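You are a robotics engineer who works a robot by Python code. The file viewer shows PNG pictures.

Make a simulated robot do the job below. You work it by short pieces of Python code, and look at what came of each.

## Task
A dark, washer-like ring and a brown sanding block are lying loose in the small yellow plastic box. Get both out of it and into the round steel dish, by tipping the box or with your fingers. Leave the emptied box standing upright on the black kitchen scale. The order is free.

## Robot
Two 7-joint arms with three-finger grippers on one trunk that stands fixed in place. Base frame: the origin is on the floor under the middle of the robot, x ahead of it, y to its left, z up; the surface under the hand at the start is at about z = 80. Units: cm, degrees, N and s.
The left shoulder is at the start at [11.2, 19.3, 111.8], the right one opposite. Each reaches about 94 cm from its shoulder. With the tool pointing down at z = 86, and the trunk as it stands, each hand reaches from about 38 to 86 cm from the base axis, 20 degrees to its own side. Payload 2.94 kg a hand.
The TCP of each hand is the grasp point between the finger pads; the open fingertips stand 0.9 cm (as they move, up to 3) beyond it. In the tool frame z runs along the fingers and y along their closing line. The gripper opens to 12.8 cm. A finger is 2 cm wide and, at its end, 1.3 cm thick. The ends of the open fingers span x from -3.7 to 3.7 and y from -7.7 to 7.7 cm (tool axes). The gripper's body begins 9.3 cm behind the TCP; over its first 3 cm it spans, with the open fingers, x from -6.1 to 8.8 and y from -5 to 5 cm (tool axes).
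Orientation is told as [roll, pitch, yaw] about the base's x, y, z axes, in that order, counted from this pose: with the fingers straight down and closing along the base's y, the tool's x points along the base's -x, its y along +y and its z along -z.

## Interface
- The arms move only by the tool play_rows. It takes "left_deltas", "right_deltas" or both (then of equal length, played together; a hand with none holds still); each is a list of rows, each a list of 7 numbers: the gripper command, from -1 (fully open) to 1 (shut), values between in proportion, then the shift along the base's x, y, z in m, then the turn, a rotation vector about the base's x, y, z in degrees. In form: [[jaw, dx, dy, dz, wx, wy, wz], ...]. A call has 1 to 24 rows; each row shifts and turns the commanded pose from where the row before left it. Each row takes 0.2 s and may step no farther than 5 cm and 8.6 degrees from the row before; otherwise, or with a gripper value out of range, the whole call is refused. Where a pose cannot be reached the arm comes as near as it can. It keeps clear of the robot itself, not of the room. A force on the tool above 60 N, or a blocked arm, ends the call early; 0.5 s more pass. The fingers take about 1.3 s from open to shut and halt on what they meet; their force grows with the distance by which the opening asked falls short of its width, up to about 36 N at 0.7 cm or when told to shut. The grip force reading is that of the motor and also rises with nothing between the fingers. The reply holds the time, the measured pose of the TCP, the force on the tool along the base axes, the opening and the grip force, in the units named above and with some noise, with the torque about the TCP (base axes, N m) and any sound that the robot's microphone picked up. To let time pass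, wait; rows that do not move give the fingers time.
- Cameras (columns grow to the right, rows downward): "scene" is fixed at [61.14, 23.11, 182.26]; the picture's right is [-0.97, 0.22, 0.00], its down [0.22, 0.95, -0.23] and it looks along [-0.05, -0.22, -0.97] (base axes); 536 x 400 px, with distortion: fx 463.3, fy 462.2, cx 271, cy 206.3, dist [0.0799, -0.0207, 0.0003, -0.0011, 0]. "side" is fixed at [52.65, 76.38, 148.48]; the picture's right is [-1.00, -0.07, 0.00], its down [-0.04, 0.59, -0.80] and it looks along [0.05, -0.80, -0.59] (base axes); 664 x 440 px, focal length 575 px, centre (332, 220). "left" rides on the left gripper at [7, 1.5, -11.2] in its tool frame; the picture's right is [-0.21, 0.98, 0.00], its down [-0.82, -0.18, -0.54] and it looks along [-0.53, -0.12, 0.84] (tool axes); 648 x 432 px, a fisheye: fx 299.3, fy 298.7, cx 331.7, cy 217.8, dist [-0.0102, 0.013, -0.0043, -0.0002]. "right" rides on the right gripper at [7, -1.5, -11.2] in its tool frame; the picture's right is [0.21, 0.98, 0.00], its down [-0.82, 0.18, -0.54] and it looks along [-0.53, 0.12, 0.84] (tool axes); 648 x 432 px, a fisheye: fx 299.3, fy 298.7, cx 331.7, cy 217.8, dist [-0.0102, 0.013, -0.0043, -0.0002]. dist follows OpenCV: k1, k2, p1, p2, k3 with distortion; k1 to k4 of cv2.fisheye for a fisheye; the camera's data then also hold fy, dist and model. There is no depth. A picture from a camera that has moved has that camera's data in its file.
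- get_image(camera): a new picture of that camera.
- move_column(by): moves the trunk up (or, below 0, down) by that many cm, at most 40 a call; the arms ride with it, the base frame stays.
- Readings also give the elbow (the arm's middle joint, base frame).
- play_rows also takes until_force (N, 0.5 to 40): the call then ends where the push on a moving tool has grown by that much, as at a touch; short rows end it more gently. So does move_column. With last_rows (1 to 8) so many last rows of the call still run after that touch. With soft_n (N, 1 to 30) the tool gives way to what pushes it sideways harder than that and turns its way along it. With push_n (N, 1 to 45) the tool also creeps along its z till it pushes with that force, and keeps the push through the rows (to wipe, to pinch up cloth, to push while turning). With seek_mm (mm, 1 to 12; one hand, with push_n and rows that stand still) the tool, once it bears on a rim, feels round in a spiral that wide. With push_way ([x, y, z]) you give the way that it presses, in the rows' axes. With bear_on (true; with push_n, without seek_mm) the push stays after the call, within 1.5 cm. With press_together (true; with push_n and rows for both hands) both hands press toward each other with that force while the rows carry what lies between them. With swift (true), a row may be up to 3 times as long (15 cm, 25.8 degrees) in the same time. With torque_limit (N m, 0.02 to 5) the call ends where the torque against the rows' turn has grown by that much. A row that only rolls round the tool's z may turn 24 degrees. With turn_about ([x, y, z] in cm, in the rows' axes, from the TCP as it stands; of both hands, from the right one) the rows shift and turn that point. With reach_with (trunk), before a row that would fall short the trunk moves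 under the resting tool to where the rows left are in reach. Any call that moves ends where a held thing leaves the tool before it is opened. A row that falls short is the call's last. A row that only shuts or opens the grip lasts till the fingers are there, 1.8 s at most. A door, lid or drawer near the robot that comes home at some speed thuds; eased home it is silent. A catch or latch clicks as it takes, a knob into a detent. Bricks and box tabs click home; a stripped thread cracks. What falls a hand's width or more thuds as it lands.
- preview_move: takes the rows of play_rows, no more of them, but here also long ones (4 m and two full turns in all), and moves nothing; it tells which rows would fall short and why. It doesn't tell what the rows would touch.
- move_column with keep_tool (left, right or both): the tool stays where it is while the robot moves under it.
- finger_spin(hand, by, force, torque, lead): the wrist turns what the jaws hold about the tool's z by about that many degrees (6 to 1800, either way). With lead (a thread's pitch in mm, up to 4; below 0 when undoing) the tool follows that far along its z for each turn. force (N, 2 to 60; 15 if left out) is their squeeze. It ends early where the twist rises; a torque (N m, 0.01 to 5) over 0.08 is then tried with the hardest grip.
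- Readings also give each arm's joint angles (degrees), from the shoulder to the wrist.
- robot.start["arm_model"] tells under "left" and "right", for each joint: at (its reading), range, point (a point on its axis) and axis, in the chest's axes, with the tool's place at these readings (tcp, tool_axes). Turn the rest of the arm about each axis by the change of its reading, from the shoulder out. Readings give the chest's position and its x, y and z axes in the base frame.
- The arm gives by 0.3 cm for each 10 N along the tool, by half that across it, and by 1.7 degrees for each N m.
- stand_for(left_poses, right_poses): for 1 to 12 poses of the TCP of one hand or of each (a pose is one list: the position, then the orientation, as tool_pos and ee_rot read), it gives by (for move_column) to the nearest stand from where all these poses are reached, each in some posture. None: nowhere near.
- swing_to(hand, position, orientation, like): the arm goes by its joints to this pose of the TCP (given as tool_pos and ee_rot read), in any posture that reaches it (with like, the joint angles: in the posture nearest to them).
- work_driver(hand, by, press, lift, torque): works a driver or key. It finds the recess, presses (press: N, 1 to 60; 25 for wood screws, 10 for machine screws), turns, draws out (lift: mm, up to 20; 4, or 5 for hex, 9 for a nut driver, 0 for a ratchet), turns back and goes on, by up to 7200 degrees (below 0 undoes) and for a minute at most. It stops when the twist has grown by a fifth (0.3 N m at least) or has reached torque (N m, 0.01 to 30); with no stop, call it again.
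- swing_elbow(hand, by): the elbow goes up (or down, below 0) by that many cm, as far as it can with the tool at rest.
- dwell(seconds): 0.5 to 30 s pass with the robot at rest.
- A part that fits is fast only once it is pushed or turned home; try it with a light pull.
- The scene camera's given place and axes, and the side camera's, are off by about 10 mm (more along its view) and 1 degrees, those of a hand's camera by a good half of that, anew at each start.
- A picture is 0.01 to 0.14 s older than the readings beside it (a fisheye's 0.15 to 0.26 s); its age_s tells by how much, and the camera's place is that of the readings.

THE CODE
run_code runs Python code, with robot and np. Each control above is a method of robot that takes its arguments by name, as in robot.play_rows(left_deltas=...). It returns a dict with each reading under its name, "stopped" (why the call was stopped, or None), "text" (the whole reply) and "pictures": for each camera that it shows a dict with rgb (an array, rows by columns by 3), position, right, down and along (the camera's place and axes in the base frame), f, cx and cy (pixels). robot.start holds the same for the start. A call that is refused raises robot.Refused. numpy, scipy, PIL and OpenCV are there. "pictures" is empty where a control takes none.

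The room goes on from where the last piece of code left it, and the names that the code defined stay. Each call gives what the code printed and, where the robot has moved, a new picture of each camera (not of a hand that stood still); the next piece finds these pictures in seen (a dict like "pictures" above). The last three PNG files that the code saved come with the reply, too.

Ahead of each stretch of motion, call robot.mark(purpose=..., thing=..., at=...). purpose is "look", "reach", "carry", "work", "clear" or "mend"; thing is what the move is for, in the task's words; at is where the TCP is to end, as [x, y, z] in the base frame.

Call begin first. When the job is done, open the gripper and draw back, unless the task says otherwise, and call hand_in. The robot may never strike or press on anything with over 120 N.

Request:
begin()

```text
The code runs in /workdir/runs/start0.
clock: 0.0
left_tool_pos: [45.0, 30.33, 108.64]
left_ee_rot: [0.0, 0.0, 0.0]
left_force: [1.1, -0.2, 0.1]
left_moment: [0.0, -0.01, 0.02]
left_width: 12.78
left_grasp_force: 0.1
left_joint angles: [80.7, 96.5, -13.1, 119.0, 113.1, -113.6, 53.2]
left_elbow: [24.39, 52.89, 117.73]
right_tool_pos: [47.0, -12.57, 108.09]
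right_ee_rot: [0.0, 0.0, 0.1]
right_force: [-0.6, -0.6, 0.3]
right_moment: [0.02, 0.01, -0.04]
right_width: 12.81
right_grasp_force: 0.1
right_joint angles: [111.3, 68.8, -39.5, 119.5, -70.1, 115.2, -98.2]
right_elbow: [40.16, -41.64, 116.75]
trunk travel left (down, up): [-33.0, 21.7]
chest position: [6.79, 0.01, 112.67]
chest axes: [[0.8383, -0.0002, -0.5452], [0.0002, 1.0, 0.0], [0.5452, -0.0001, 0.8383]]
at 0 s; pictures: scene, right, left, side
```

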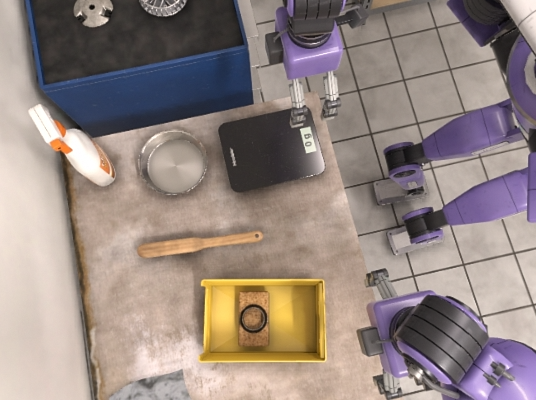

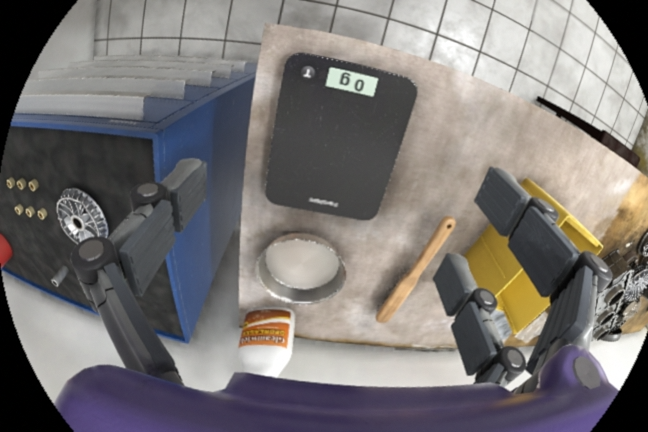

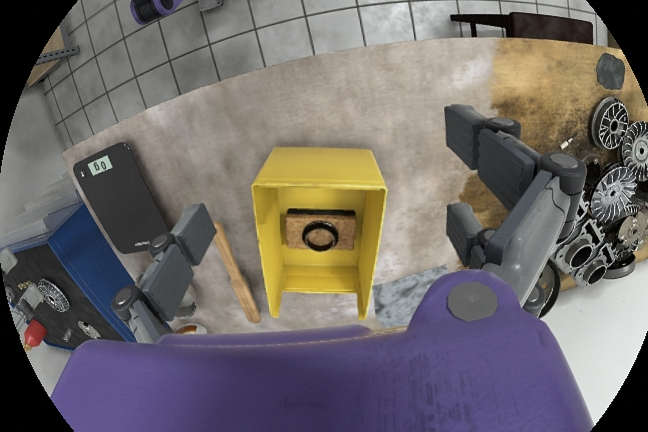

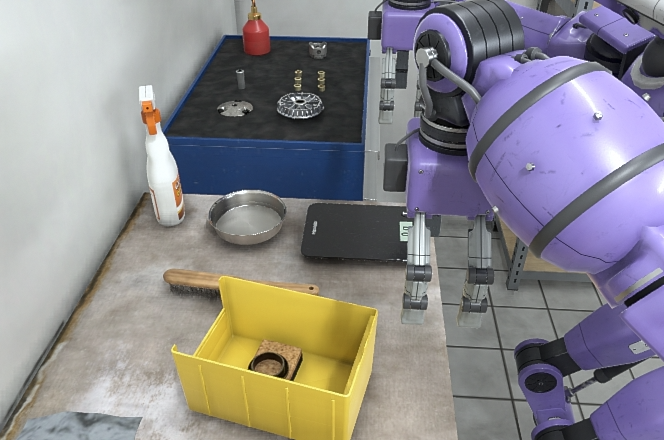

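```python
import cv2, os
from PIL import Image
S=robot.start
print(S.keys())
P=S['pictures']
for k,v in P.items():
    print(k,{a:(b if a!='rgb' else b.shape) for a,b in v.items()})
print(S['arm_model'])
def crop(p,box,s,name):
    x0,y0,x1,y1=box
    im=cv2.resize(np.array(p['rgb'])[y0:y1,x0:x1],None,fx=s,fy=s,interpolation=cv2.INTER_CUBIC)
    Image.fromarray(im).save(name)
crop(P['scene'],(120,90,360,380),4,'a.png')
crop(P['side'],(150,170,430,440),4,'b.png')
crop(P['left'],(230,130,410,330),5,'c.png')
```

```text
dict_keys(['stopped', 'text', 'clock', 'left_tool_pos', 'left_ee_rot', 'left_force', 'left_moment', 'left_width', 'left_grasp_force', 'left_joint angles', 'left_elbow', 'right_tool_pos', 'right_ee_rot', 'right_force', 'right_moment', 'right_width', 'right_grasp_force', 'right_joint angles', 'right_elbow', 'trunk travel left (down, up)', 'chest position', 'chest axes', 'pictures', 'arm_model'])
scene {'position': array([ 61.14,  23.11, 182.26]), 'right': array([-0.9745,  0.2244,  0.    ]), 'down': array([ 0.2186,  0.9492, -0.2264]), 'along': array([-0.0508, -0.2206, -0.974 ]), 'f': 463.3, 'cx': 271.0, 'cy': 206.3, 'fy': 462.2, 'dist': array([ 0.0799, -0.0207,  0.0003, -0.0011,  0.    ]), 'model': 'radial', 'age_s': 0.021, 'rgb': (400, 536, 3)}
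right {'position': array([ 40.18, -14.01, 119.16]), 'right': array([-2.157e-01,  9.765e-01, -3.000e-04]), 'down': array([0.8209, 0.1814, 0.5415]), 'along': array([ 0.5288,  0.1165, -0.8407]), 'f': 299.3, 'cx': 331.7, 'cy': 217.8, 'fy': 298.7, 'dist': array([-0.0102,  0.013 , -0.0043, -0.0002]), 'model': 'fisheye', 'age_s': 0.226, 'rgb': (432, 648, 3)}
left {'position': array([ 38.03,  31.91, 119.84]), 'right': array([ 2.147e-01,  9.767e-01, -7.000e-04]), 'down': array([ 0.8212, -0.1801,  0.5414]), 'along': array([ 0.5286, -0.1167, -0.8408]), 'f': 299.3, 'cx': 331.7, 'cy': 217.8, 'fy': 298.7, 'dist': array([-0.0102,  0.013 , -0.0043, -0.0002]), 'model': 'fisheye', 'age_s': 0.229, 'rgb': (432, 648, 3)}
side {'position': array([ 52.65,  76.38, 148.48]), 'right': array([-0.9977, -0.0678,  0.    ]), 'down': array([-0.0403,  0.5935, -0.8038]), 'along': array([ 0.0545, -0.802 , -0.5949]), 'f': 575.2, 'cx': 332.0, 'cy': 220.0, 'age_s': 0.035, 'rgb': (440, 664, 3)}
{'left': {'at': [80.66, 96.54, -13.06, 118.99, 113.1, -113.64, 53.17], 'range': [[-66.0, 170.0], [-23.0, 147.0], [-147.0, 147.0], [2.0, 144.0], [-164.0, 164.0], [-115.0, 115.0], [-172.0, 172.0]], 'point': [[2.0, 12.56, 0.0], [4.13, 19.32, 1.73], [6.12, 29.67, 4.58], [11.94, 52.84, 13.98], [15.61, 47.08, 22.85], [21.13, 30.32, 37.37], [24.13, 30.32, 32.76]], 'axis': [[0.0, -0.9553, -0.2955], [0.1624, -0.2916, 0.9427], [-0.1823, -0.9478, -0.2618], [0.908, -0.0601, -0.4147], [-0.2417, 0.7333, -0.6355], [-0.671, -0.5994, -0.4364], [-0.5452, 0.0, 0.8383]], 'slides': [False, False, False, False, False, False, False], 'tcp': [34.11, 30.32, 17.42], 'tool_axes': [[-0.8383, 0.0002, -0.5452], [0.0001, 1.0, 0.0001], [0.5452, 0.0, -0.8383]]}, 'right': {'at': [111.3, 68.82, -39.52, 119.47, -70.1, 115.16, -98.18], 'range': [[-66.0, 170.0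], [-23.0, 147.0], [-147.0, 147.0], [2.0, 144.0], [-164.0, 164.0], [-115.0, 115.0], [-172.0, 172.0]], 'point': [[2.0, -12.56, 0.0], [4.01, -18.99, 2.81], [10.32, -26.44, 7.69], [25.64, -41.82, 21.41], [26.17, -33.06, 28.36], [23.34, -12.59, 38.11], [26.34, -12.59, 33.5]], 'axis': [[0.0, -0.9553, 0.2955], [0.3632, -0.2753, -0.8901], [0.5783, -0.6824, 0.4471], [-0.7946, -0.3472, 0.498], [-0.1237, 0.8958, 0.427], [-0.8294, 0.1429, -0.5401], [0.5457, 0.0001, -0.838]], 'slides': [False, False, False, False, False, False, False], 'tcp': [36.33, -12.59, 18.17], 'tool_axes': [[-0.838, 0.0006, -0.5457], [0.0005, 1.0, 0.0005], [0.5457, 0.0001, -0.838]]}}
at 0 s; pictures: a.png, b.png, c.png
```

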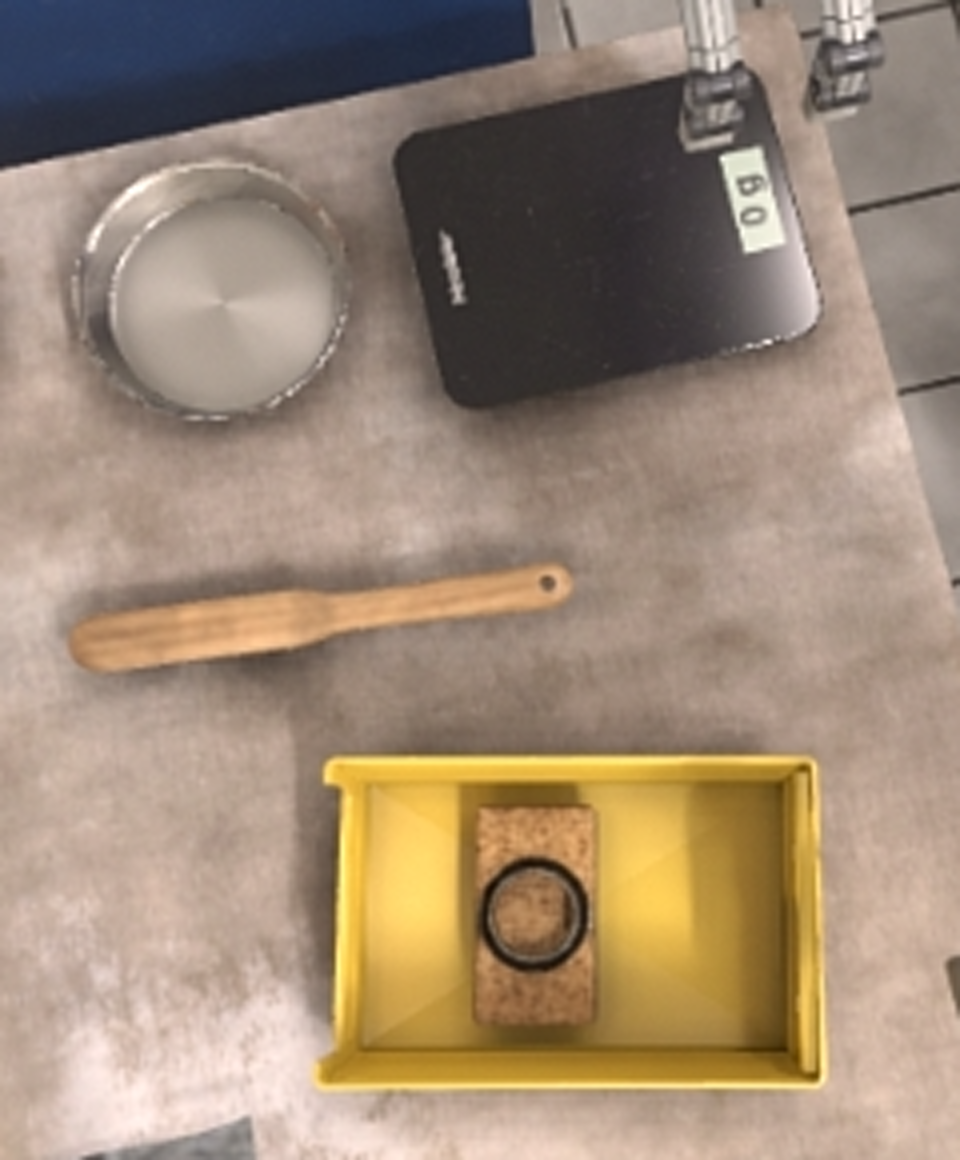

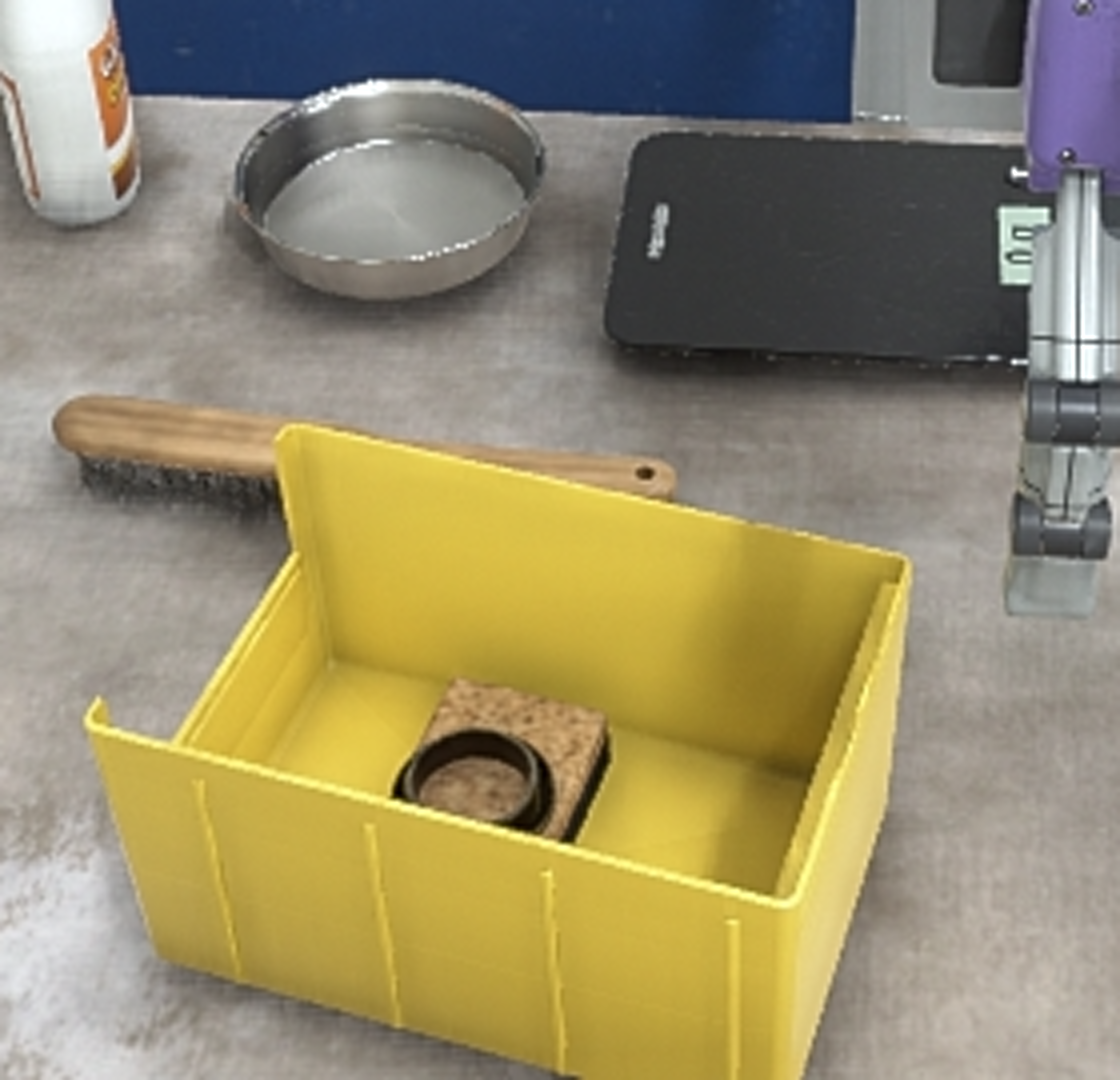

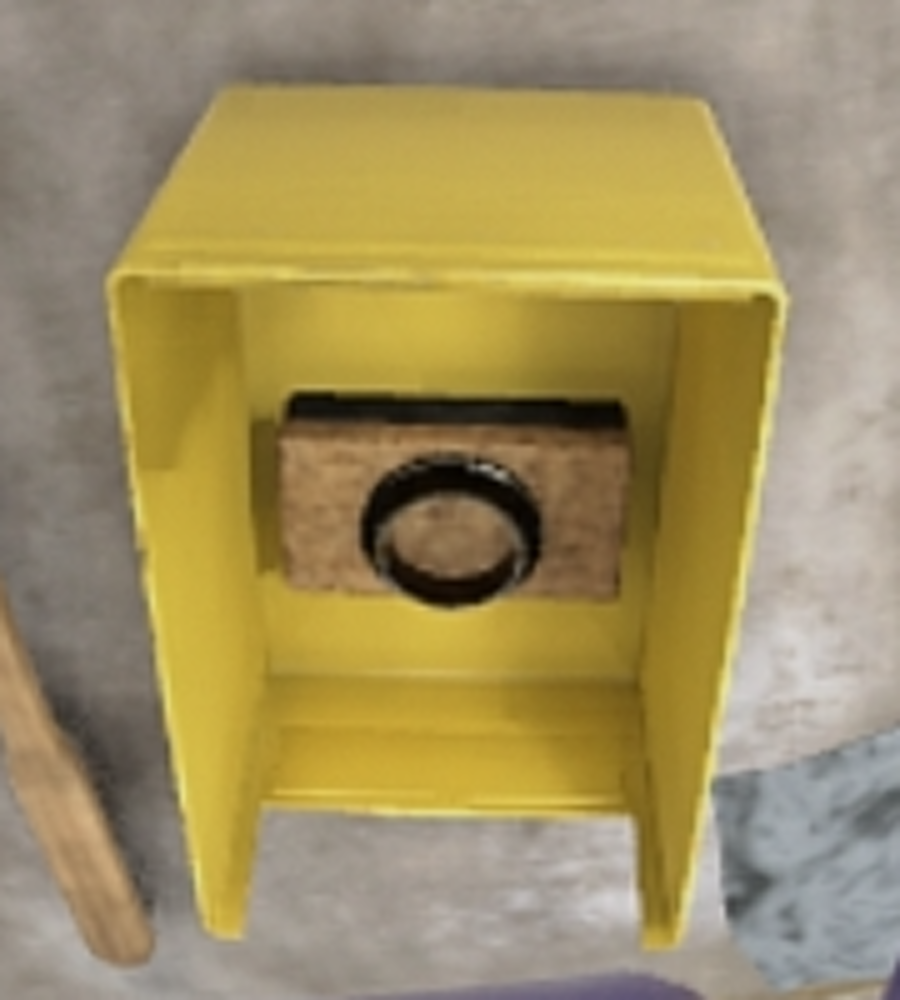

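```python
from scipy.spatial.transform import Rotation as Rot
from scipy.optimize import least_squares
np.set_printoptions(precision=2,suppress=True,linewidth=150)
def Kof(p): return np.array([[p['f'],0,p['cx']],[0,p.get('fy',p['f']),p['cy']],[0,0,1.]])
def ray(p,uv):
    pt=np.array([[uv]],float)
    m=p.get('model')
    if m=='fisheye': n=cv2.fisheye.undistortPoints(pt,Kof(p),np.array(p['dist']))[0,0]
    elif m=='radial': n=cv2.undistortPoints(pt,Kof(p),np.array(p['dist']))[0,0]
    else: n=np.array([(uv[0]-p['cx'])/p['f'],(uv[1]-p['cy'])/p['f']])
    d=n[0]*np.array(p['right'])+n[1]*np.array(p['down'])+np.array(p['along'])
    return np.array(p['position'],float),d/np.linalg.norm(d)
def proj(p,X):
    X=np.atleast_2d(np.array(X,float))-p['position']
    C=np.stack([X@p['right'],X@p['down'],X@p['along']],1)
    m=p.get('model');K=Kof(p)
    if m=='fisheye':
        r=np.hypot(C[:,0],C[:,1]);th=np.arctan2(r,C[:,2]);k=p['dist']
        td=th*(1+k[0]*th**2+k[1]*th**4+k[2]*th**6+k[3]*th**8)
        n=C[:,:2]*(td/np.maximum(r,1e-9))[:,None]
        return n*[K[0,0],K[1,1]]+[K[0,2],K[1,2]]
    d=np.array(p['dist']) if m=='radial' else np.zeros(5)
    return cv2.projectPoints(C,np.zeros(3),np.zeros(3),K,d)[0][:,0]
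def onz(p,uv,z):
    o,d=ray(p,uv); return o+d*(z-o[2])/d[2]
def tri(obs):
    A=np.zeros((3,3));b=np.zeros(3)
    for p,uv in obs:
        o,d=ray(p,uv);M=np.eye(3)-np.outer(d,d);A+=M;b+=M@o
    X=np.linalg.solve(A,b)
    return X,[np.round(np.linalg.norm(np.cross(X-ray(p,uv)[0],ray(p,uv)[1])),2) for p,uv in obs]
sc=lambda x,y:(120+(x+.5)/4-.5,90+(y+.5)/4-.5)
sd=lambda x,y:(150+(x+.5)/4-.5,170+(y+.5)/4-.5)
lf=lambda x,y:(230+(x+.5)/5-.5,130+(y+.5)/5-.5)
pts={
'box_near_right':dict(scene=sc(815,760),side=sd(908,556),left=lf(110,272)),
'box_near_left':dict(scene=sc(823,1085),side=sd(793,908),left=lf(786,288)),
'box_far_right':dict(scene=sc(328,760),side=sd(287,426),left=lf(208,938)),
'box_far_left':dict(scene=sc(318,1085),side=sd(88,724),left=lf(680,948)),
'blk_nr':dict(scene=sc(593,806),side=sd(607,712),left=lf(278,428)),
'blk_fr':dict(scene=sc(478,806),side=sd(455,678),left=lf(288,588)),
'blk_nl':dict(scene=sc(593,1023),left=lf(630,435)),
'blk_fl':dict(scene=sc(475,1023),left=lf(618,598)),
'ring':dict(scene=sc(535,913),side=sd(472,775),left=lf(452,545)),
'hole':dict(scene=sc(547,583),side=sd(646,472),right=(450,224)),
'dish':dict(scene=sc(212,290),side=sd(390,170),right=(301,268)),
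'dishbot':dict(scene=sc(223,303),side=sd(398,213)),
'logo':dict(scene=sc(453,268),side=sd(659,230),right=(323,202),left=(142,243)),
}
for k,v in pts.items():
    print(k,*tri([(P[c],uv) for c,uv in v.items()]), tri([(P[c],uv) for c,uv in v.items() if c in('scene','side')])[0] if 'side' in v else '')
crop(P['right'],(230,30,470,350),4,'a.png')
crop(P['left'],(50,120,290,350),4,'b.png')
```

```text
box_near_right [50.05 19.48 90.95] [np.float64(0.55), np.float64(0.4), np.float64(0.71)] [50.03 19.06 90.98]
box_near_left [53.41 34.07 91.23] [np.float64(0.6), np.float64(0.24), np.float64(0.53)] [53.39 33.62 90.64]
box_far_right [73.13 13.88 90.51] [np.float64(0.35), np.float64(0.42), np.float64(0.45)] [73.11 13.75 90.83]
box_far_left [76.26 28.56 90.77] [np.float64(0.37), np.float64(0.4), np.float64(0.47)] [76.31 28.33 90.91]
blk_nr [60.88 18.7  80.89] [np.float64(0.46), np.float64(0.58), np.float64(0.84)] [60.97 18.34 81.21]
blk_fr [66.95 17.26 80.87] [np.float64(0.44), np.float64(0.47), np.float64(0.67)] [66.99 16.95 81.1 ]
blk_nl [63.27 29.63 80.45] [np.float64(0.52), np.float64(0.52)] 
blk_fl [69.25 28.19 80.93] [np.float64(0.5), np.float64(0.5)] 
ring [65.09 23.43 82.75] [np.float64(0.48), np.float64(0.56), np.float64(0.76)] [65.18 23.07 82.97]
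hole [60.24  7.55 84.03] [np.float64(1.15), np.float64(0.64), np.float64(1.09)] [60.71  6.12 82.14]
dish [ 74.75 -12.89  83.16] [np.float64(1.24), np.float64(0.49), np.float64(1.49)] [ 75.44 -14.51  82.16]
dishbot [ 75.32 -14.63  79.44] [np.float64(0.16), np.float64(0.16)] [ 75.32 -14.63  79.44]
logo [ 61.56 -11.69  80.99] [np.float64(1.48), np.float64(0.54), np.float64(1.12), np.float64(1.23)] [ 62.01 -13.62  79.83]
at 0 s; pictures: a.png, b.png
```

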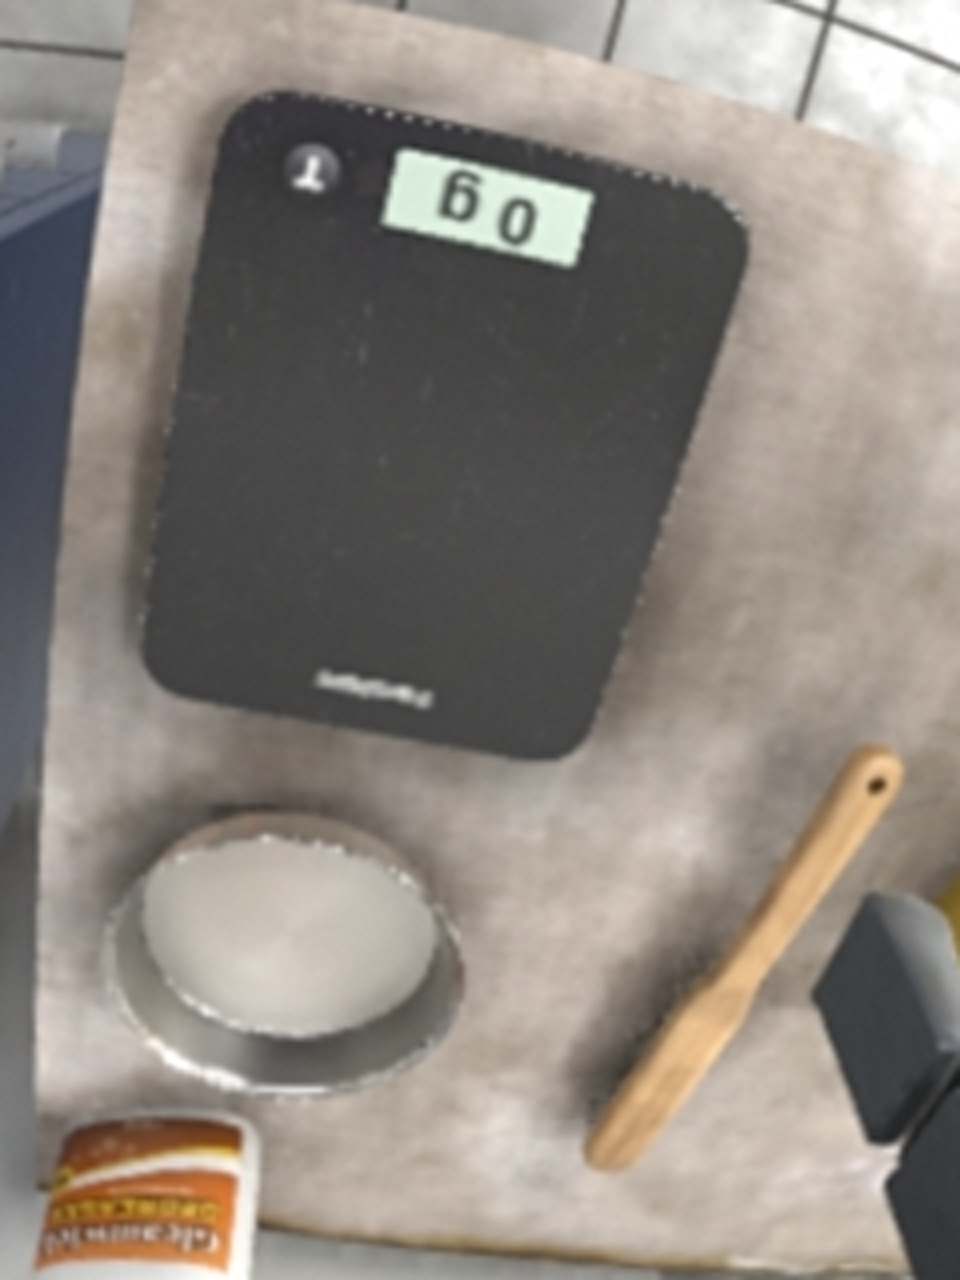

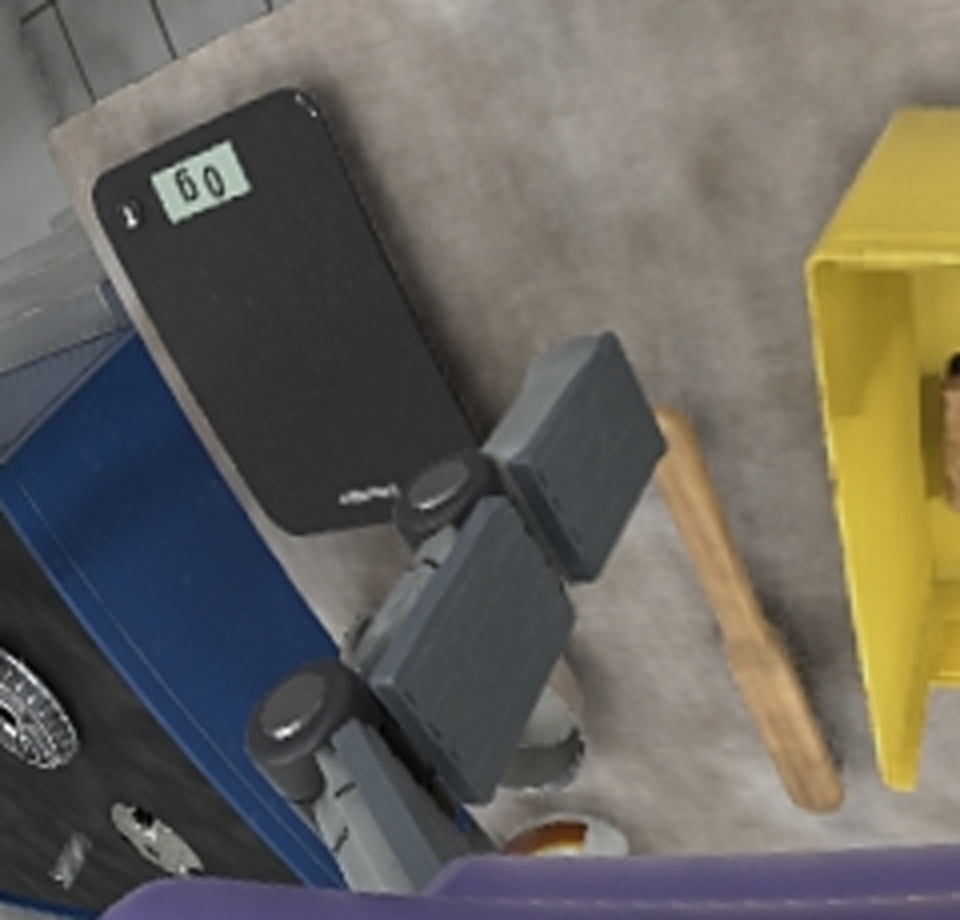

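```python
def grid(p,box,s,step=10):
    x0,y0,x1,y1=box
    im=cv2.resize(np.array(p['rgb'])[y0:y1,x0:x1],None,fx=s,fy=s,interpolation=cv2.INTER_CUBIC).copy()
    for x in range((x0//step+1)*step,x1,step):
        X=int((x-x0+.5)*s); cv2.line(im,(X,0),(X,8),(255,0,0),1); cv2.putText(im,str(x),(X-12,20),0,.38,(255,0,0),1)
        for y in range((y0//step+1)*step,y1,step):
            cv2.circle(im,(X,int((y-y0+.5)*s)),1,(255,0,0),-1)
    for y in range((y0//step+1)*step,y1,step):
        Y=int((y-y0+.5)*s); cv2.putText(im,str(y),(0,Y+4),0,.38,(255,0,0),1)
    return im
def save(ims,name):
    h=max(i.shape[0] for i in ims)
    Image.fromarray(np.hstack([np.pad(i,((0,h-i.shape[0]),(0,4),(0,0))) for i in ims])).save(name)
save([grid(P['left'],(160,190,230,280),7),grid(P['left'],(430,95,520,275),6)],'a.png')
save([grid(P['right'],(150,145,220,240),7),grid(P['right'],(425,155,540,325),6)],'b.png')
save([grid(P['side'],(390,270,500,340),6),grid(P['scene'],(280,85,350,135),7),grid(P['scene'],(355,260,405,310),7)],'c.png')
```

```text
at 0 s; pictures: a.png, b.png, c.png
```

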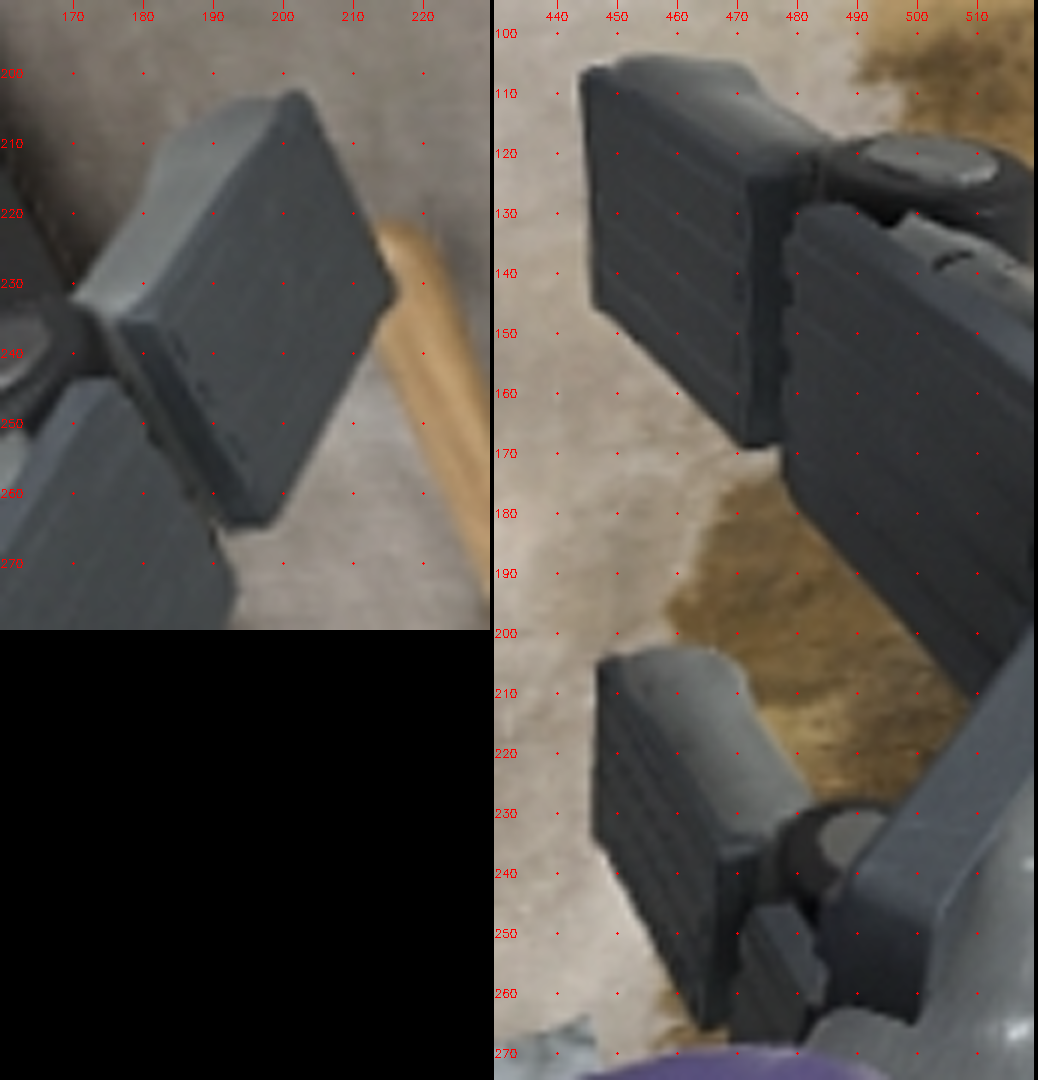

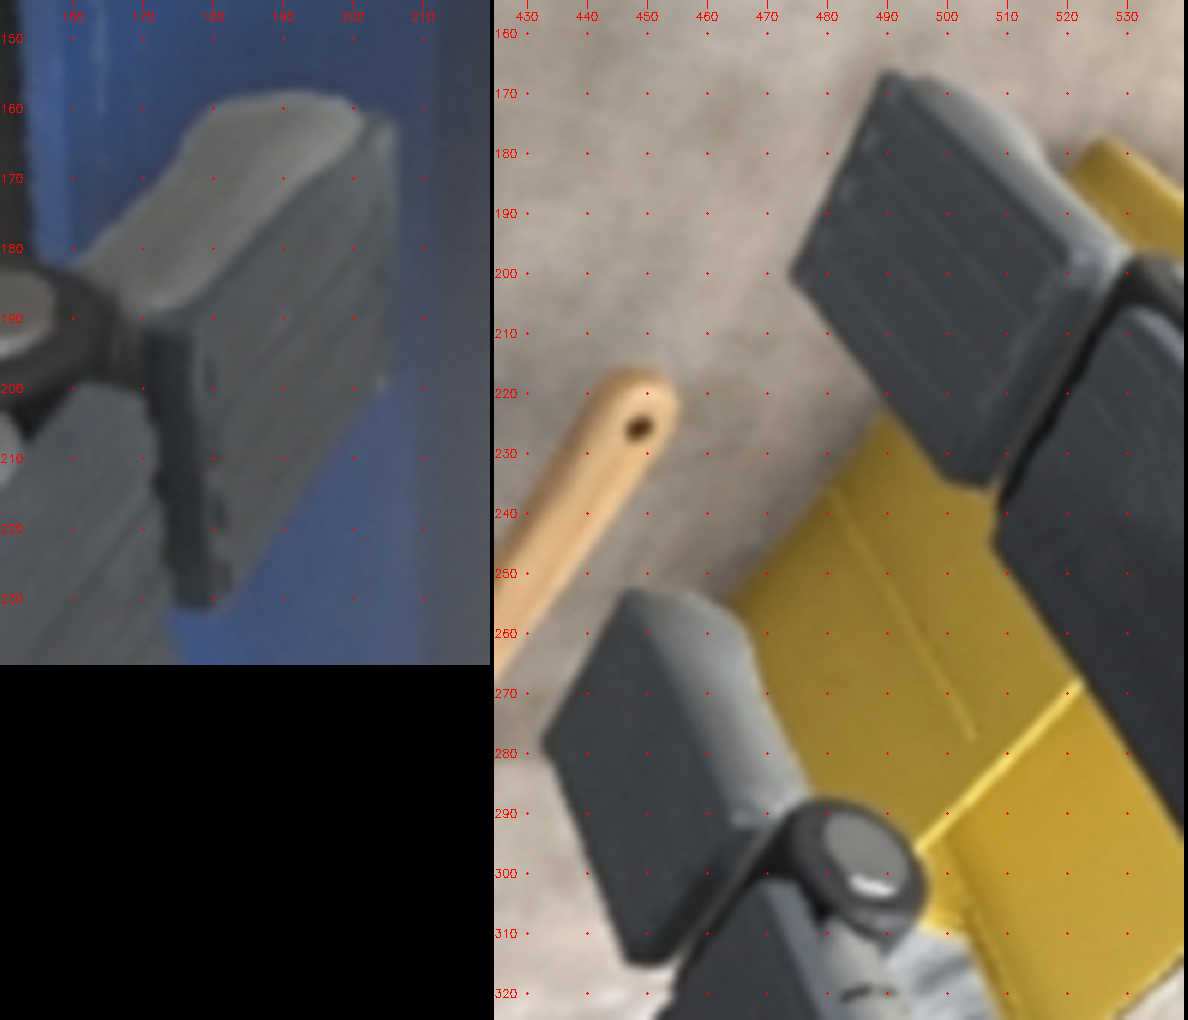

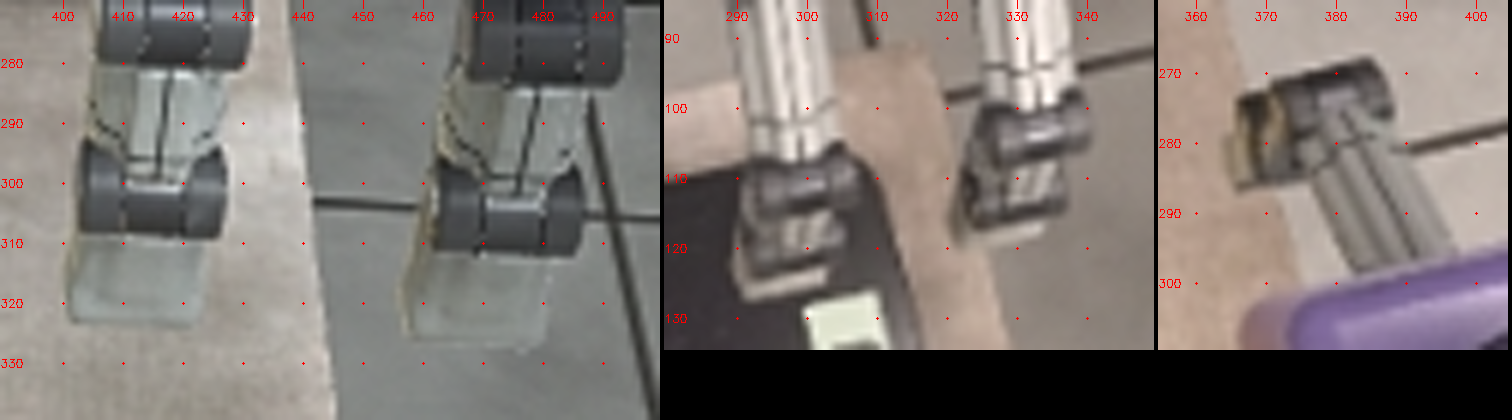

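```python
R0=np.diag([-1.,1,-1])
def toolR(rpy): return Rot.from_euler('xyz',rpy,degrees=True).as_matrix()@R0
def T2B(st,h,p): return np.array(st[h+'_tool_pos'])+toolR(st[h+'_ee_rot'])@np.array(p,float)
tips=[(1,-6.4,.9),(-1,-6.4,.9),(3.7,6.4,.9),(1.7,6.4,.9),(-1.7,6.4,.9),(-3.7,6.4,.9)]
obsL=[(203,202.5),(216.5,231.5),(444,106.5),(446,145.5),(446.7,204.5),(445.7,234)]
obsR=[(206.3,162),(205.3,199.5),(489,166),(473.7,200.5),(446.7,253),(432,278.5)]
for h,o in(('left',obsL),('right',obsR)):
    print(h,(proj(P[h],[T2B(S,h,t) for t in tips])-np.array(o)).T)
print(proj(P['side'],[T2B(S,'left',t) for t in [(-2.7,7.2,.9),(2.7,7.2,.9)]]))
print(proj(P['scene'],[T2B(S,'right',t) for t in [(-2.7,7.5,.9),(2.7,7.5,.9)]]))
rt=lambda x,y:(230+(x+.5)/4-.5,30+(y+.5)/4-.5)
l2=lambda x,y:(50+(x+.5)/4-.5,120+(y+.5)/4-.5)
pts['hole']['right']=rt(877,785)
pts['logo']=dict(scene=sc(453,268),side=sd(659,230),right=rt(375,689))
pts['d1']=dict(scene=sc(719,154),side=sd(999,208),right=rt(381,224),left=l2(171,223))
pts['d2']=dict(scene=sc(745,254),side=sd(1000,283),right=rt(575,268),left=l2(250,189))
pts['d3']=dict(scene=sc(785,245),right=rt(595,191),left=l2(230,140))
pts['d4']=dict(scene=sc(760,146),right=rt(399,149),left=l2(151,175))
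pts['tcorner']=dict(scene=(316.5,90.5),left=l2(47,132),right=(264.5,24))
pts['boxbot_fl']=dict(side=sd(160,957))
pts['boxin_fr']=dict(side=sd(331,661),scene=sc(368,783),left=lf(268,676))
pts['lowwall_r']=dict(side=sd(298,554),left=lf(262,806),scene=sc(341,786))
use=[k for k,v in pts.items() if len(v)>1 and k not in('dish','dishbot')]
known=[('left',T2B(S,'left',t),o,2.5) for t,o in zip(tips,obsL)]+[('right',T2B(S,'right',t),o,2.5) for t,o in zip(tips,obsR)]
known+=[('side',T2B(S,'left',(-2.7,7.2,.9)),(411.3,323.3),1.5),('side',T2B(S,'left',(2.7,7.2,.9)),(468,326.5),1.5),
 ('scene',T2B(S,'right',(-2.7,7.5,.9)),(297,126.3),1.2),('scene',T2B(S,'right',(2.7,7.5,.9)),(328,119),1.2)]
cams=['scene','side','left','right']
def adj(p,d):
    q=dict(p);R=Rot.from_rotvec(np.radians(d[3:])).as_matrix()
    B=np.stack([p['right'],p['down'],p['along']],1)
    q['position']=np.array(p['position'])+B@d[:3]
    B2=B@R
    q['right'],q['down'],q['along']=B2.T
    return q
X0=np.array([tri([(P[c],uv) for c,uv in pts[k].items()])[0] for k in use])
sig={'scene':[.7,.7,1.2,.7,.7,.7],'side':[.7,.7,1.2,.7,.7,.7],'left':[.4,.4,.6,.4,.4,.4],'right':[.4,.4,.6,.4,.4,.4]}
def res(v):
    D=v[:24].reshape(4,6);X=v[24:].reshape(-1,3)
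    C={c:adj(P[c],d) for c,d in zip(cams,D)}
    r=[d/sig[c] for c,d in zip(cams,D)]
    for k,x in zip(use,X):
        for c,uv in pts[k].items(): r.append((proj(C[c],x)[0]-uv)/.7)
    for c,x,uv,s in known: r.append((proj(C[c],x)[0]-uv)/s)
    return np.concatenate(r)
o=least_squares(res,np.r_[np.zeros(24),X0.ravel()],loss='soft_l1')
D=dict(zip(cams,o.x[:24].reshape(4,6)));print(D,o.cost,np.abs(o.fun).max())
C={c:adj(P[c],D[c]) for c in cams}
for k,v in pts.items():
    if len(v)>1: 
        X,e=tri([(C[c],uv) for c,uv in v.items()]);print(k,X,np.array(e))
```

```text
left [[ 0.83  2.63 14.87 15.16 14.67 14.43]
 [11.16 12.77  0.42  4.    7.41  8.37]]
right [[-8.03 -6.91 -7.88 -8.61 -7.85 -7.26]
 [-0.85 -1.12 -1.78 -0.29  0.14  0.67]]
[[411.02 323.19]
 [467.96 326.02]]
[[299.09 135.31]
 [329.5  128.6 ]]
{'scene': array([-0.2 ,  0.46,  0.23, -0.76,  0.36,  0.27]), 'side': array([-0.46, -0.27, -0.37, -0.26,  0.41, -0.28]), 'left': array([ 0.38,  0.35, -0.87, -0.55,  0.23, -0.75]), 'right': array([-0.37, -0.09,  0.03, -0.22, -0.25,  0.25])} 16.21070120084102 1.8780298219570386
box_near_right [50.12 20.79 92.48] [0.05 0.07 0.04]
box_near_left [53.49 35.05 92.31] [0.03 0.03 0.04]
box_far_right [72.72 15.4  92.14] [0.06 0.09 0.09]
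box_far_left [75.93 29.72 92.18] [0.03 0.01 0.04]
blk_nr [60.73 20.11 82.66] [0.07 0.16 0.18]
blk_fr [66.66 18.73 82.69] [0.01 0.02 0.02]
blk_nl [63.28 30.71 82.16] [0.03 0.03]
blk_fl [69.13 29.31 82.75] [0.01 0.01]
ring [64.9  24.7  84.35] [0.01 0.17 0.17]
hole [60.46  8.12 83.65] [0.07 0.05 0.05]
dish [ 74.73 -12.46  82.77] [0.23 0.45 0.52]
dishbot [ 74.65 -12.12  80.94] [0.07 0.07]
logo [ 61.65 -11.05  81.46] [0.03 0.01 0.03]
d1 [ 45.28 -14.22  81.43] [0.04 0.08 0.03 0.05]
d2 [45.33 -8.03 81.57] [0.02 0.06 0.01 0.04]
d3 [42.87 -8.05 81.42] [0.07 0.12 0.05]
d4 [ 42.85 -14.18  81.37] [0.03 0.02 0.02]
tcorner [ 38.62 -23.49  79.03] [0.03 0.04 0.07]
boxin_fr [72.24 16.02 80.32] [0.11 0.05 0.1 ]
lowwall_r [72.89 16.32 86.4 ] [0.12 0.02 0.1 ]
at 0 s; pictures: none, as the robot has not moved
```

```python
def circ(c,r,n=360):
    t=np.linspace(0,2*np.pi,n);return np.stack([c[0]+r*np.cos(t),c[1]+r*np.sin(t),np.full(n,c[2])],1)
def fitc(obs,x0):
    def f(v):
        r=[]
        for p,uvs in obs:
            q=proj(p,circ(v[:3],v[3],1500))
            for uv in uvs: r.append(np.min(np.linalg.norm(q-uv,axis=1)))
        return r
    from scipy.optimize import minimize
    o=minimize(lambda v:np.sum(np.square(f(v))),x0,method='Nelder-Mead',options=dict(initial_simplex=np.vstack([x0,x0+.3*np.eye(4)]),xatol=.005))
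    return o.x,np.array(f(o.x))
rim=fitc([(C['scene'],[sc(*a) for a in[(76,290),(348,285),(212,160),(212,419),(115,198),(305,385),(120,385)]]),
 (C['side'],[sd(*a) for a in[(235,190),(546,160),(400,80),(380,261),(300,105),(490,230)]]),
 (C['right'],[rt(*a) for a in[(105,960),(465,970),(290,1095),(270,838),(160,1050),(400,880)]])],np.array([74.7,-12.3,83.5,7.5]))
bot=fitc([(C['scene'],[sc(*a) for a in[(113,303),(223,197),(335,295),(145,225),(145,380)]]),
 (C['side'],[sd(*a) for a in[(264,220),(400,138),(525,195),(320,160),(480,152)]]),
 (C['right'],[rt(*a) for a in[(143,920),(438,940),(300,1037),(190,995),(400,1005)]])],np.array([74.7,-12.3,80.2,6.5]))
print(rim,bot)
rtop=fitc([(C['scene'],[sc(*a) for a in[(490,913),(580,913),(535,868),(535,959)]]),
 (C['side'],[sd(*a) for a in[(406,785),(541,778),(475,731),(470,826)]]),
 (C['left'],[lf(*a) for a in[(377,545),(526,545),(452,606)]])],np.array([64.9,24.7,84.4,2.4]))
rbot=fitc([(C['scene'],[sc(*a) for a in[(479,913),(590,913),(535,856),(535,971)]]),
 (C['side'],[sd(*a) for a in[(393,795),(553,795)]]),
 (C['left'],[lf(*a) for a in[(361,525),(543,525),(452,451)]])],np.array([64.9,24.7,83,2.9]))
print(rtop,rbot)
for a in [(225,120),(143,650),(185,697),(550,760),(592,725),(748,255),(715,190),(290,90),(312,168)]:
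    print(a,onz(C['right'],rt(*a),81.45))
for a in [(393,165),(443,385),(475,407),(800,340),(822,300),(765,90),(420,132)]:
    print(a,onz(C['scene'],sc(*a),81.45))
print('box bottom',[onz(C['left'],lf(*a),79.9) for a in[(222,88),(705,98)]],onz(C['side'],sd(160,957),79.9))
print('bottle',tri([(C['scene'],(37,108)),(C['side'],(146,88))]),onz(C['side'],(171,219),80),onz(C['scene'],(103,172),80))
print('blue',tri([(C['scene'],(41,88)),(C['side'],(164,137))]),tri([(C['scene'],(247,46)),(C['side'],(364,144)),(C['right'],(159,133))]))
save([grid(P['scene'],(225,280,285,355),10),grid(P['side'],(240,335,310,390),10)],'a.png')
save([grid(P['scene'],(300,270,340,370),9),grid(P['side'],(330,295,390,410),8)],'b.png')
save([grid(P['left'],(245,165,395,265),8)],'c.png')
```

```text
(array([ 74.74, -12.23,  83.68,   7.42]), array([0.07, 0.08, 0.18, 0.65, 0.51, 1.28, 0.19, 0.11, 0.3 , 0.19, 0.1 , 0.39, 0.74, 0.42, 0.05, 0.64, 0.05, 0.44, 1.07])) (array([ 74.65, -12.23,  80.85,   6.33]), array([0.52, 0.35, 0.34, 0.65, 0.32, 0.62, 0.23, 0.11, 0.31, 0.01, 0.33, 0.12, 0.41, 0.82, 0.08]))
(array([64.91, 24.72, 84.43,  2.26]), array([0.13, 0.18, 0.04, 0.18, 0.87, 0.53, 0.81, 1.18, 0.05, 0.38, 0.38])) (array([65.03, 24.69, 83.01,  2.87]), array([0.32, 0.3 , 0.02, 0.05, 0.24, 0.31, 0.12, 0.13, 0.11]))
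(225, 120) [ 42.91 -19.54  81.45]
(143, 650) [ 61.8  -19.63  81.45]
(185, 697) [ 63.46 -17.87  81.45]
(550, 760) [63.31 -4.   81.45]
(592, 725) [61.47 -2.88 81.45]
(748, 255) [43.43 -2.74 81.45]
(715, 190) [41.69 -4.38 81.45]
(290, 90) [ 41.64 -17.76  81.45]
(312, 168) [ 43.96 -16.63  81.45]
(393, 165) [ 63.64 -17.85  81.45]
(443, 385) [63.65 -4.44 81.45]
(475, 407) [62.18 -2.79 81.45]
(800, 340) [43.53 -2.41 81.45]
(822, 300) [41.72 -4.4  81.45]
(765, 90) [ 41.73 -17.46  81.45]
(420, 132) [ 61.71 -19.47  81.45]
box bottom [array([50.47, 20.97, 79.9 ]), array([53.66, 34.65, 79.9 ])] [75.42 29.57 79.9 ]
bottle (array([ 92.64, -18.95, 105.39]), [np.float64(0.11), np.float64(0.11)]) [ 90.65 -13.44  80.  ] [ 90.9  -14.54  80.  ]
blue (array([ 97.64, -33.42,  87.41]), [np.float64(0.72), np.float64(0.72)]) (array([ 52.84, -33.37,  87.5 ]), [np.float64(0.17), np.float64(0.09), np.float64(0.22)])
at 0 s; pictures: a.png, b.png, c.png
```

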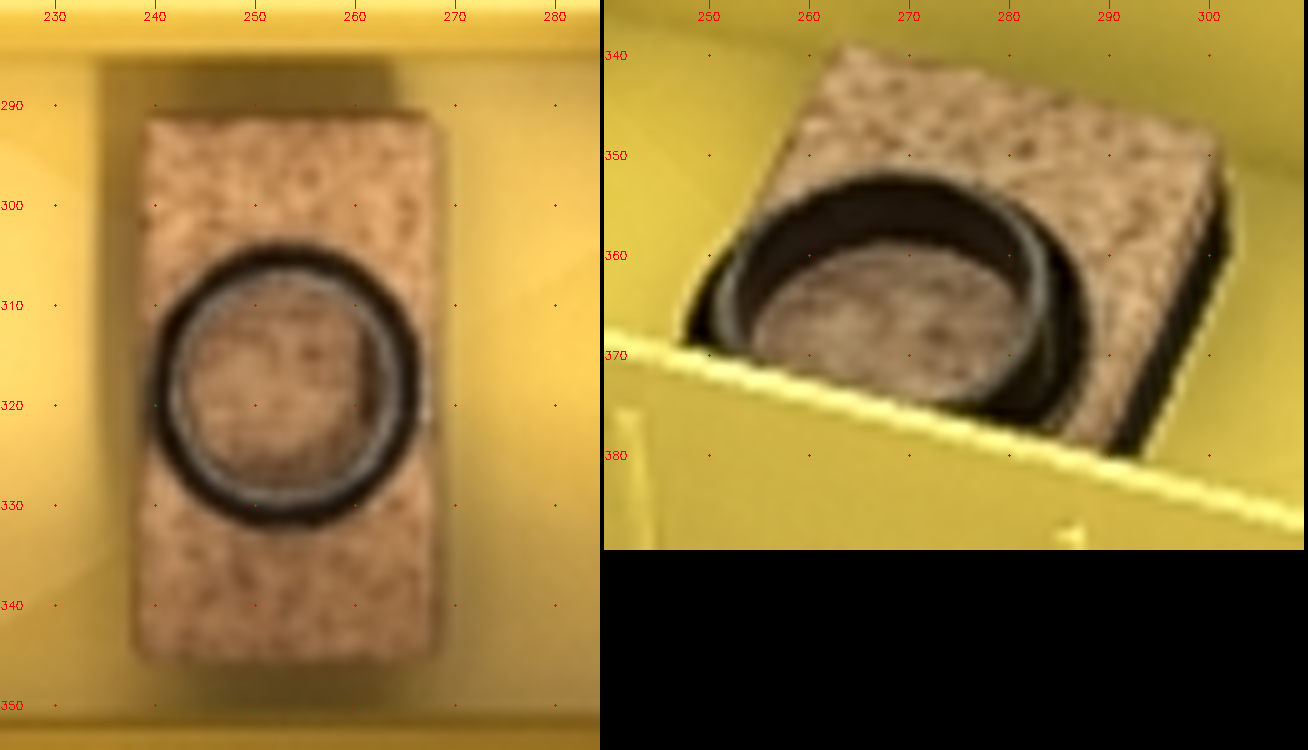

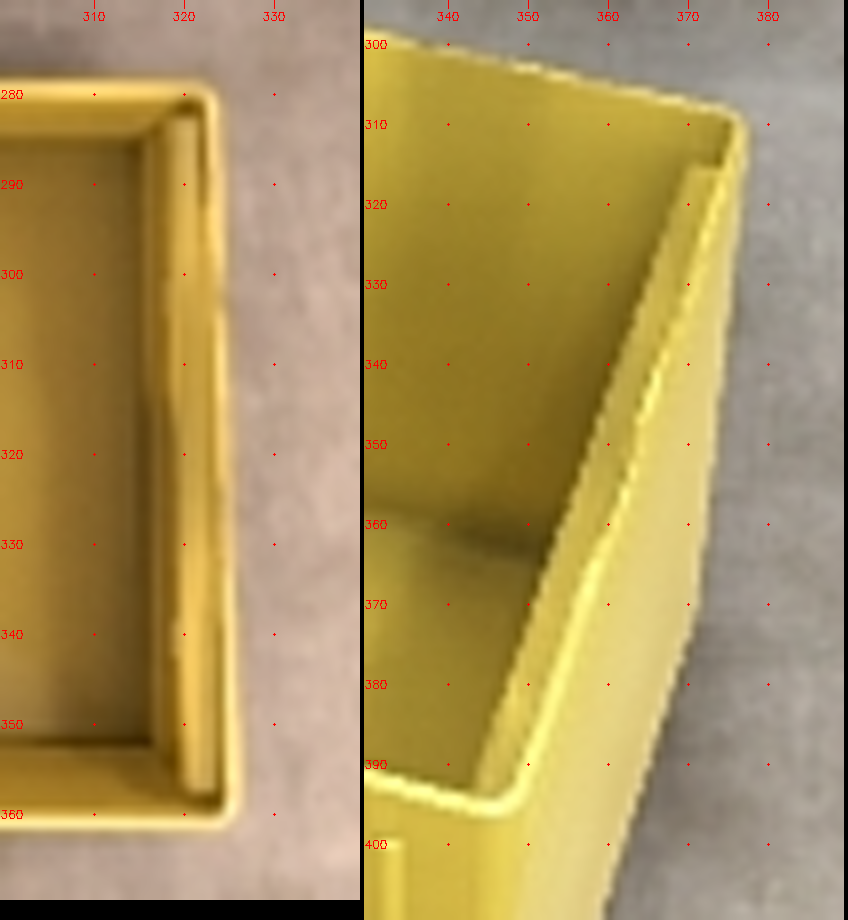

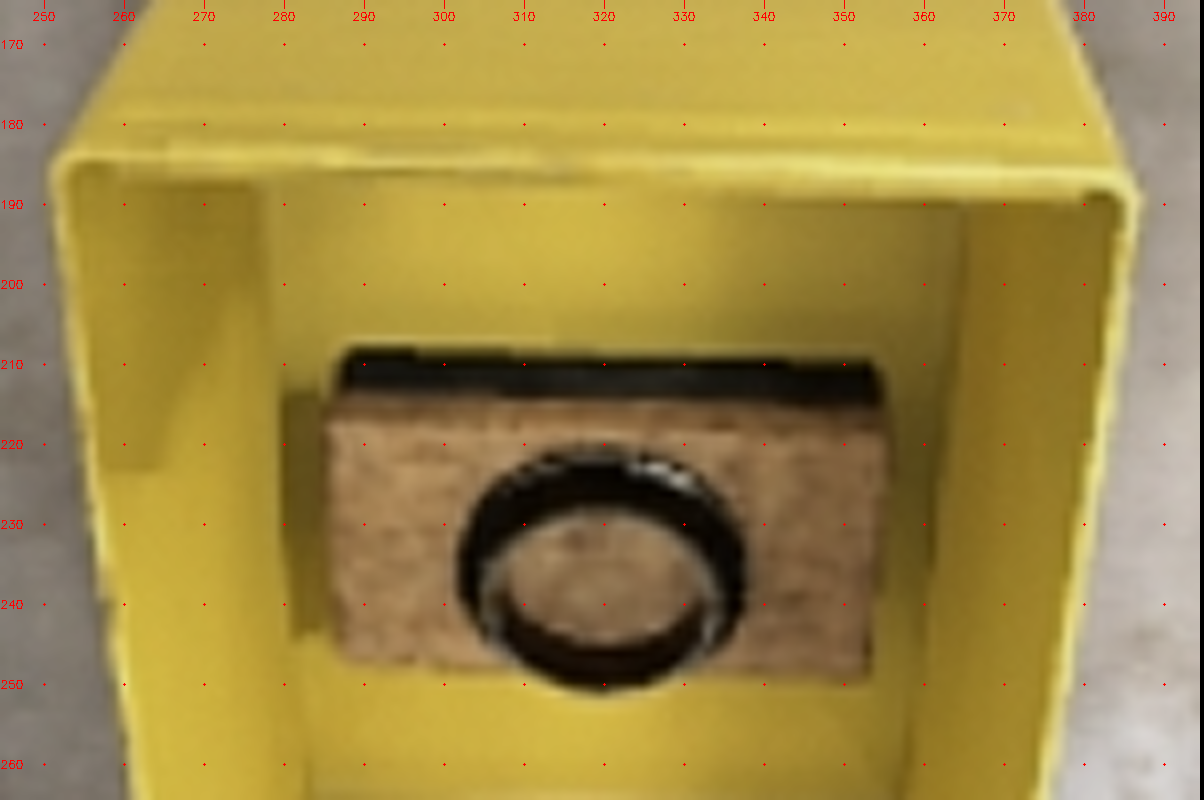

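```python
def rowsto(p0,r0,way,jaw=0):
    rows=[];p=np.array(p0,float);R=Rot.from_euler('xyz',r0,degrees=True)
    for w in way:
        R2=Rot.from_euler('xyz',w[3:6],degrees=True)
        rows.append([jaw,*((np.array(w[:3])-p)/100),*np.degrees((R2*R.inv()).as_rotvec())]);p=np.array(w[:3],float);R=R2
    return [[float(a) for a in r] for r in rows]
wr=[[65,24.7,99,0,0,76.6],[65,24.7,84,0,0,76.6],[65,24.7,99,0,0,76.6],[76.5,-13,92,0,0,60],[76.5,-13,84,0,0,60],[76.5,-13,95,0,0,60],[61.4,18.1,99,0,0,-13.4],[61.4,18.1,92,0,0,-13.4],[61.4,18.1,100,0,0,-13.4],[47.1,-11.1,100,0,0,-90],[47.1,-11.1,93.5,0,0,-90]]
print(robot.preview_move(right_deltas=rowsto(S['right_tool_pos'],S['right_ee_rot'],wr))['text'])
print(robot.stand_for(right_poses=wr)['text'])
wl=[[65,24.7,99,0,0,-103.4],[65,24.7,84,0,0,-103.4],[65,24.7,99,0,0,-103.4],[72.7,-11.2,92,0,0,-116],[72.7,-11.2,84,0,0,-116],[75.4,-12.6,85,0,0,-116],[72.7,-11.2,95,0,0,-116],[61.4,18.1,99,0,0,-13.4],[61.4,18.1,92,0,0,-13.4],[61.4,18.1,100,0,0,-13.4]]
print(robot.preview_move(left_deltas=rowsto(S['left_tool_pos'],S['left_ee_rot'],wl))['text'])
print(robot.stand_for(left_poses=wl)['text'])
```

```text
right hand would fall short: row 1, 2, 3, 4, 5, 6, 7 (row 1: the arm would meet the robot's body; short by 11.6 cm and 21.0 degrees; another posture of the arm reaches the last pose; with reach_with the robot looks for a place from which the rows are in reach)
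by: None
left hand would fall short: row 1, 3, 4, 5, 6, 7, 8, 10 (row 1: the arm would meet the robot's body; short by 10.3 cm and 47.0 degrees; the last pose is in reach with the trunk moved by -5.0 cm; with reach_with the robot looks for a place from which the rows are in reach)
by: None
at 0 s; pictures: scene, side
```

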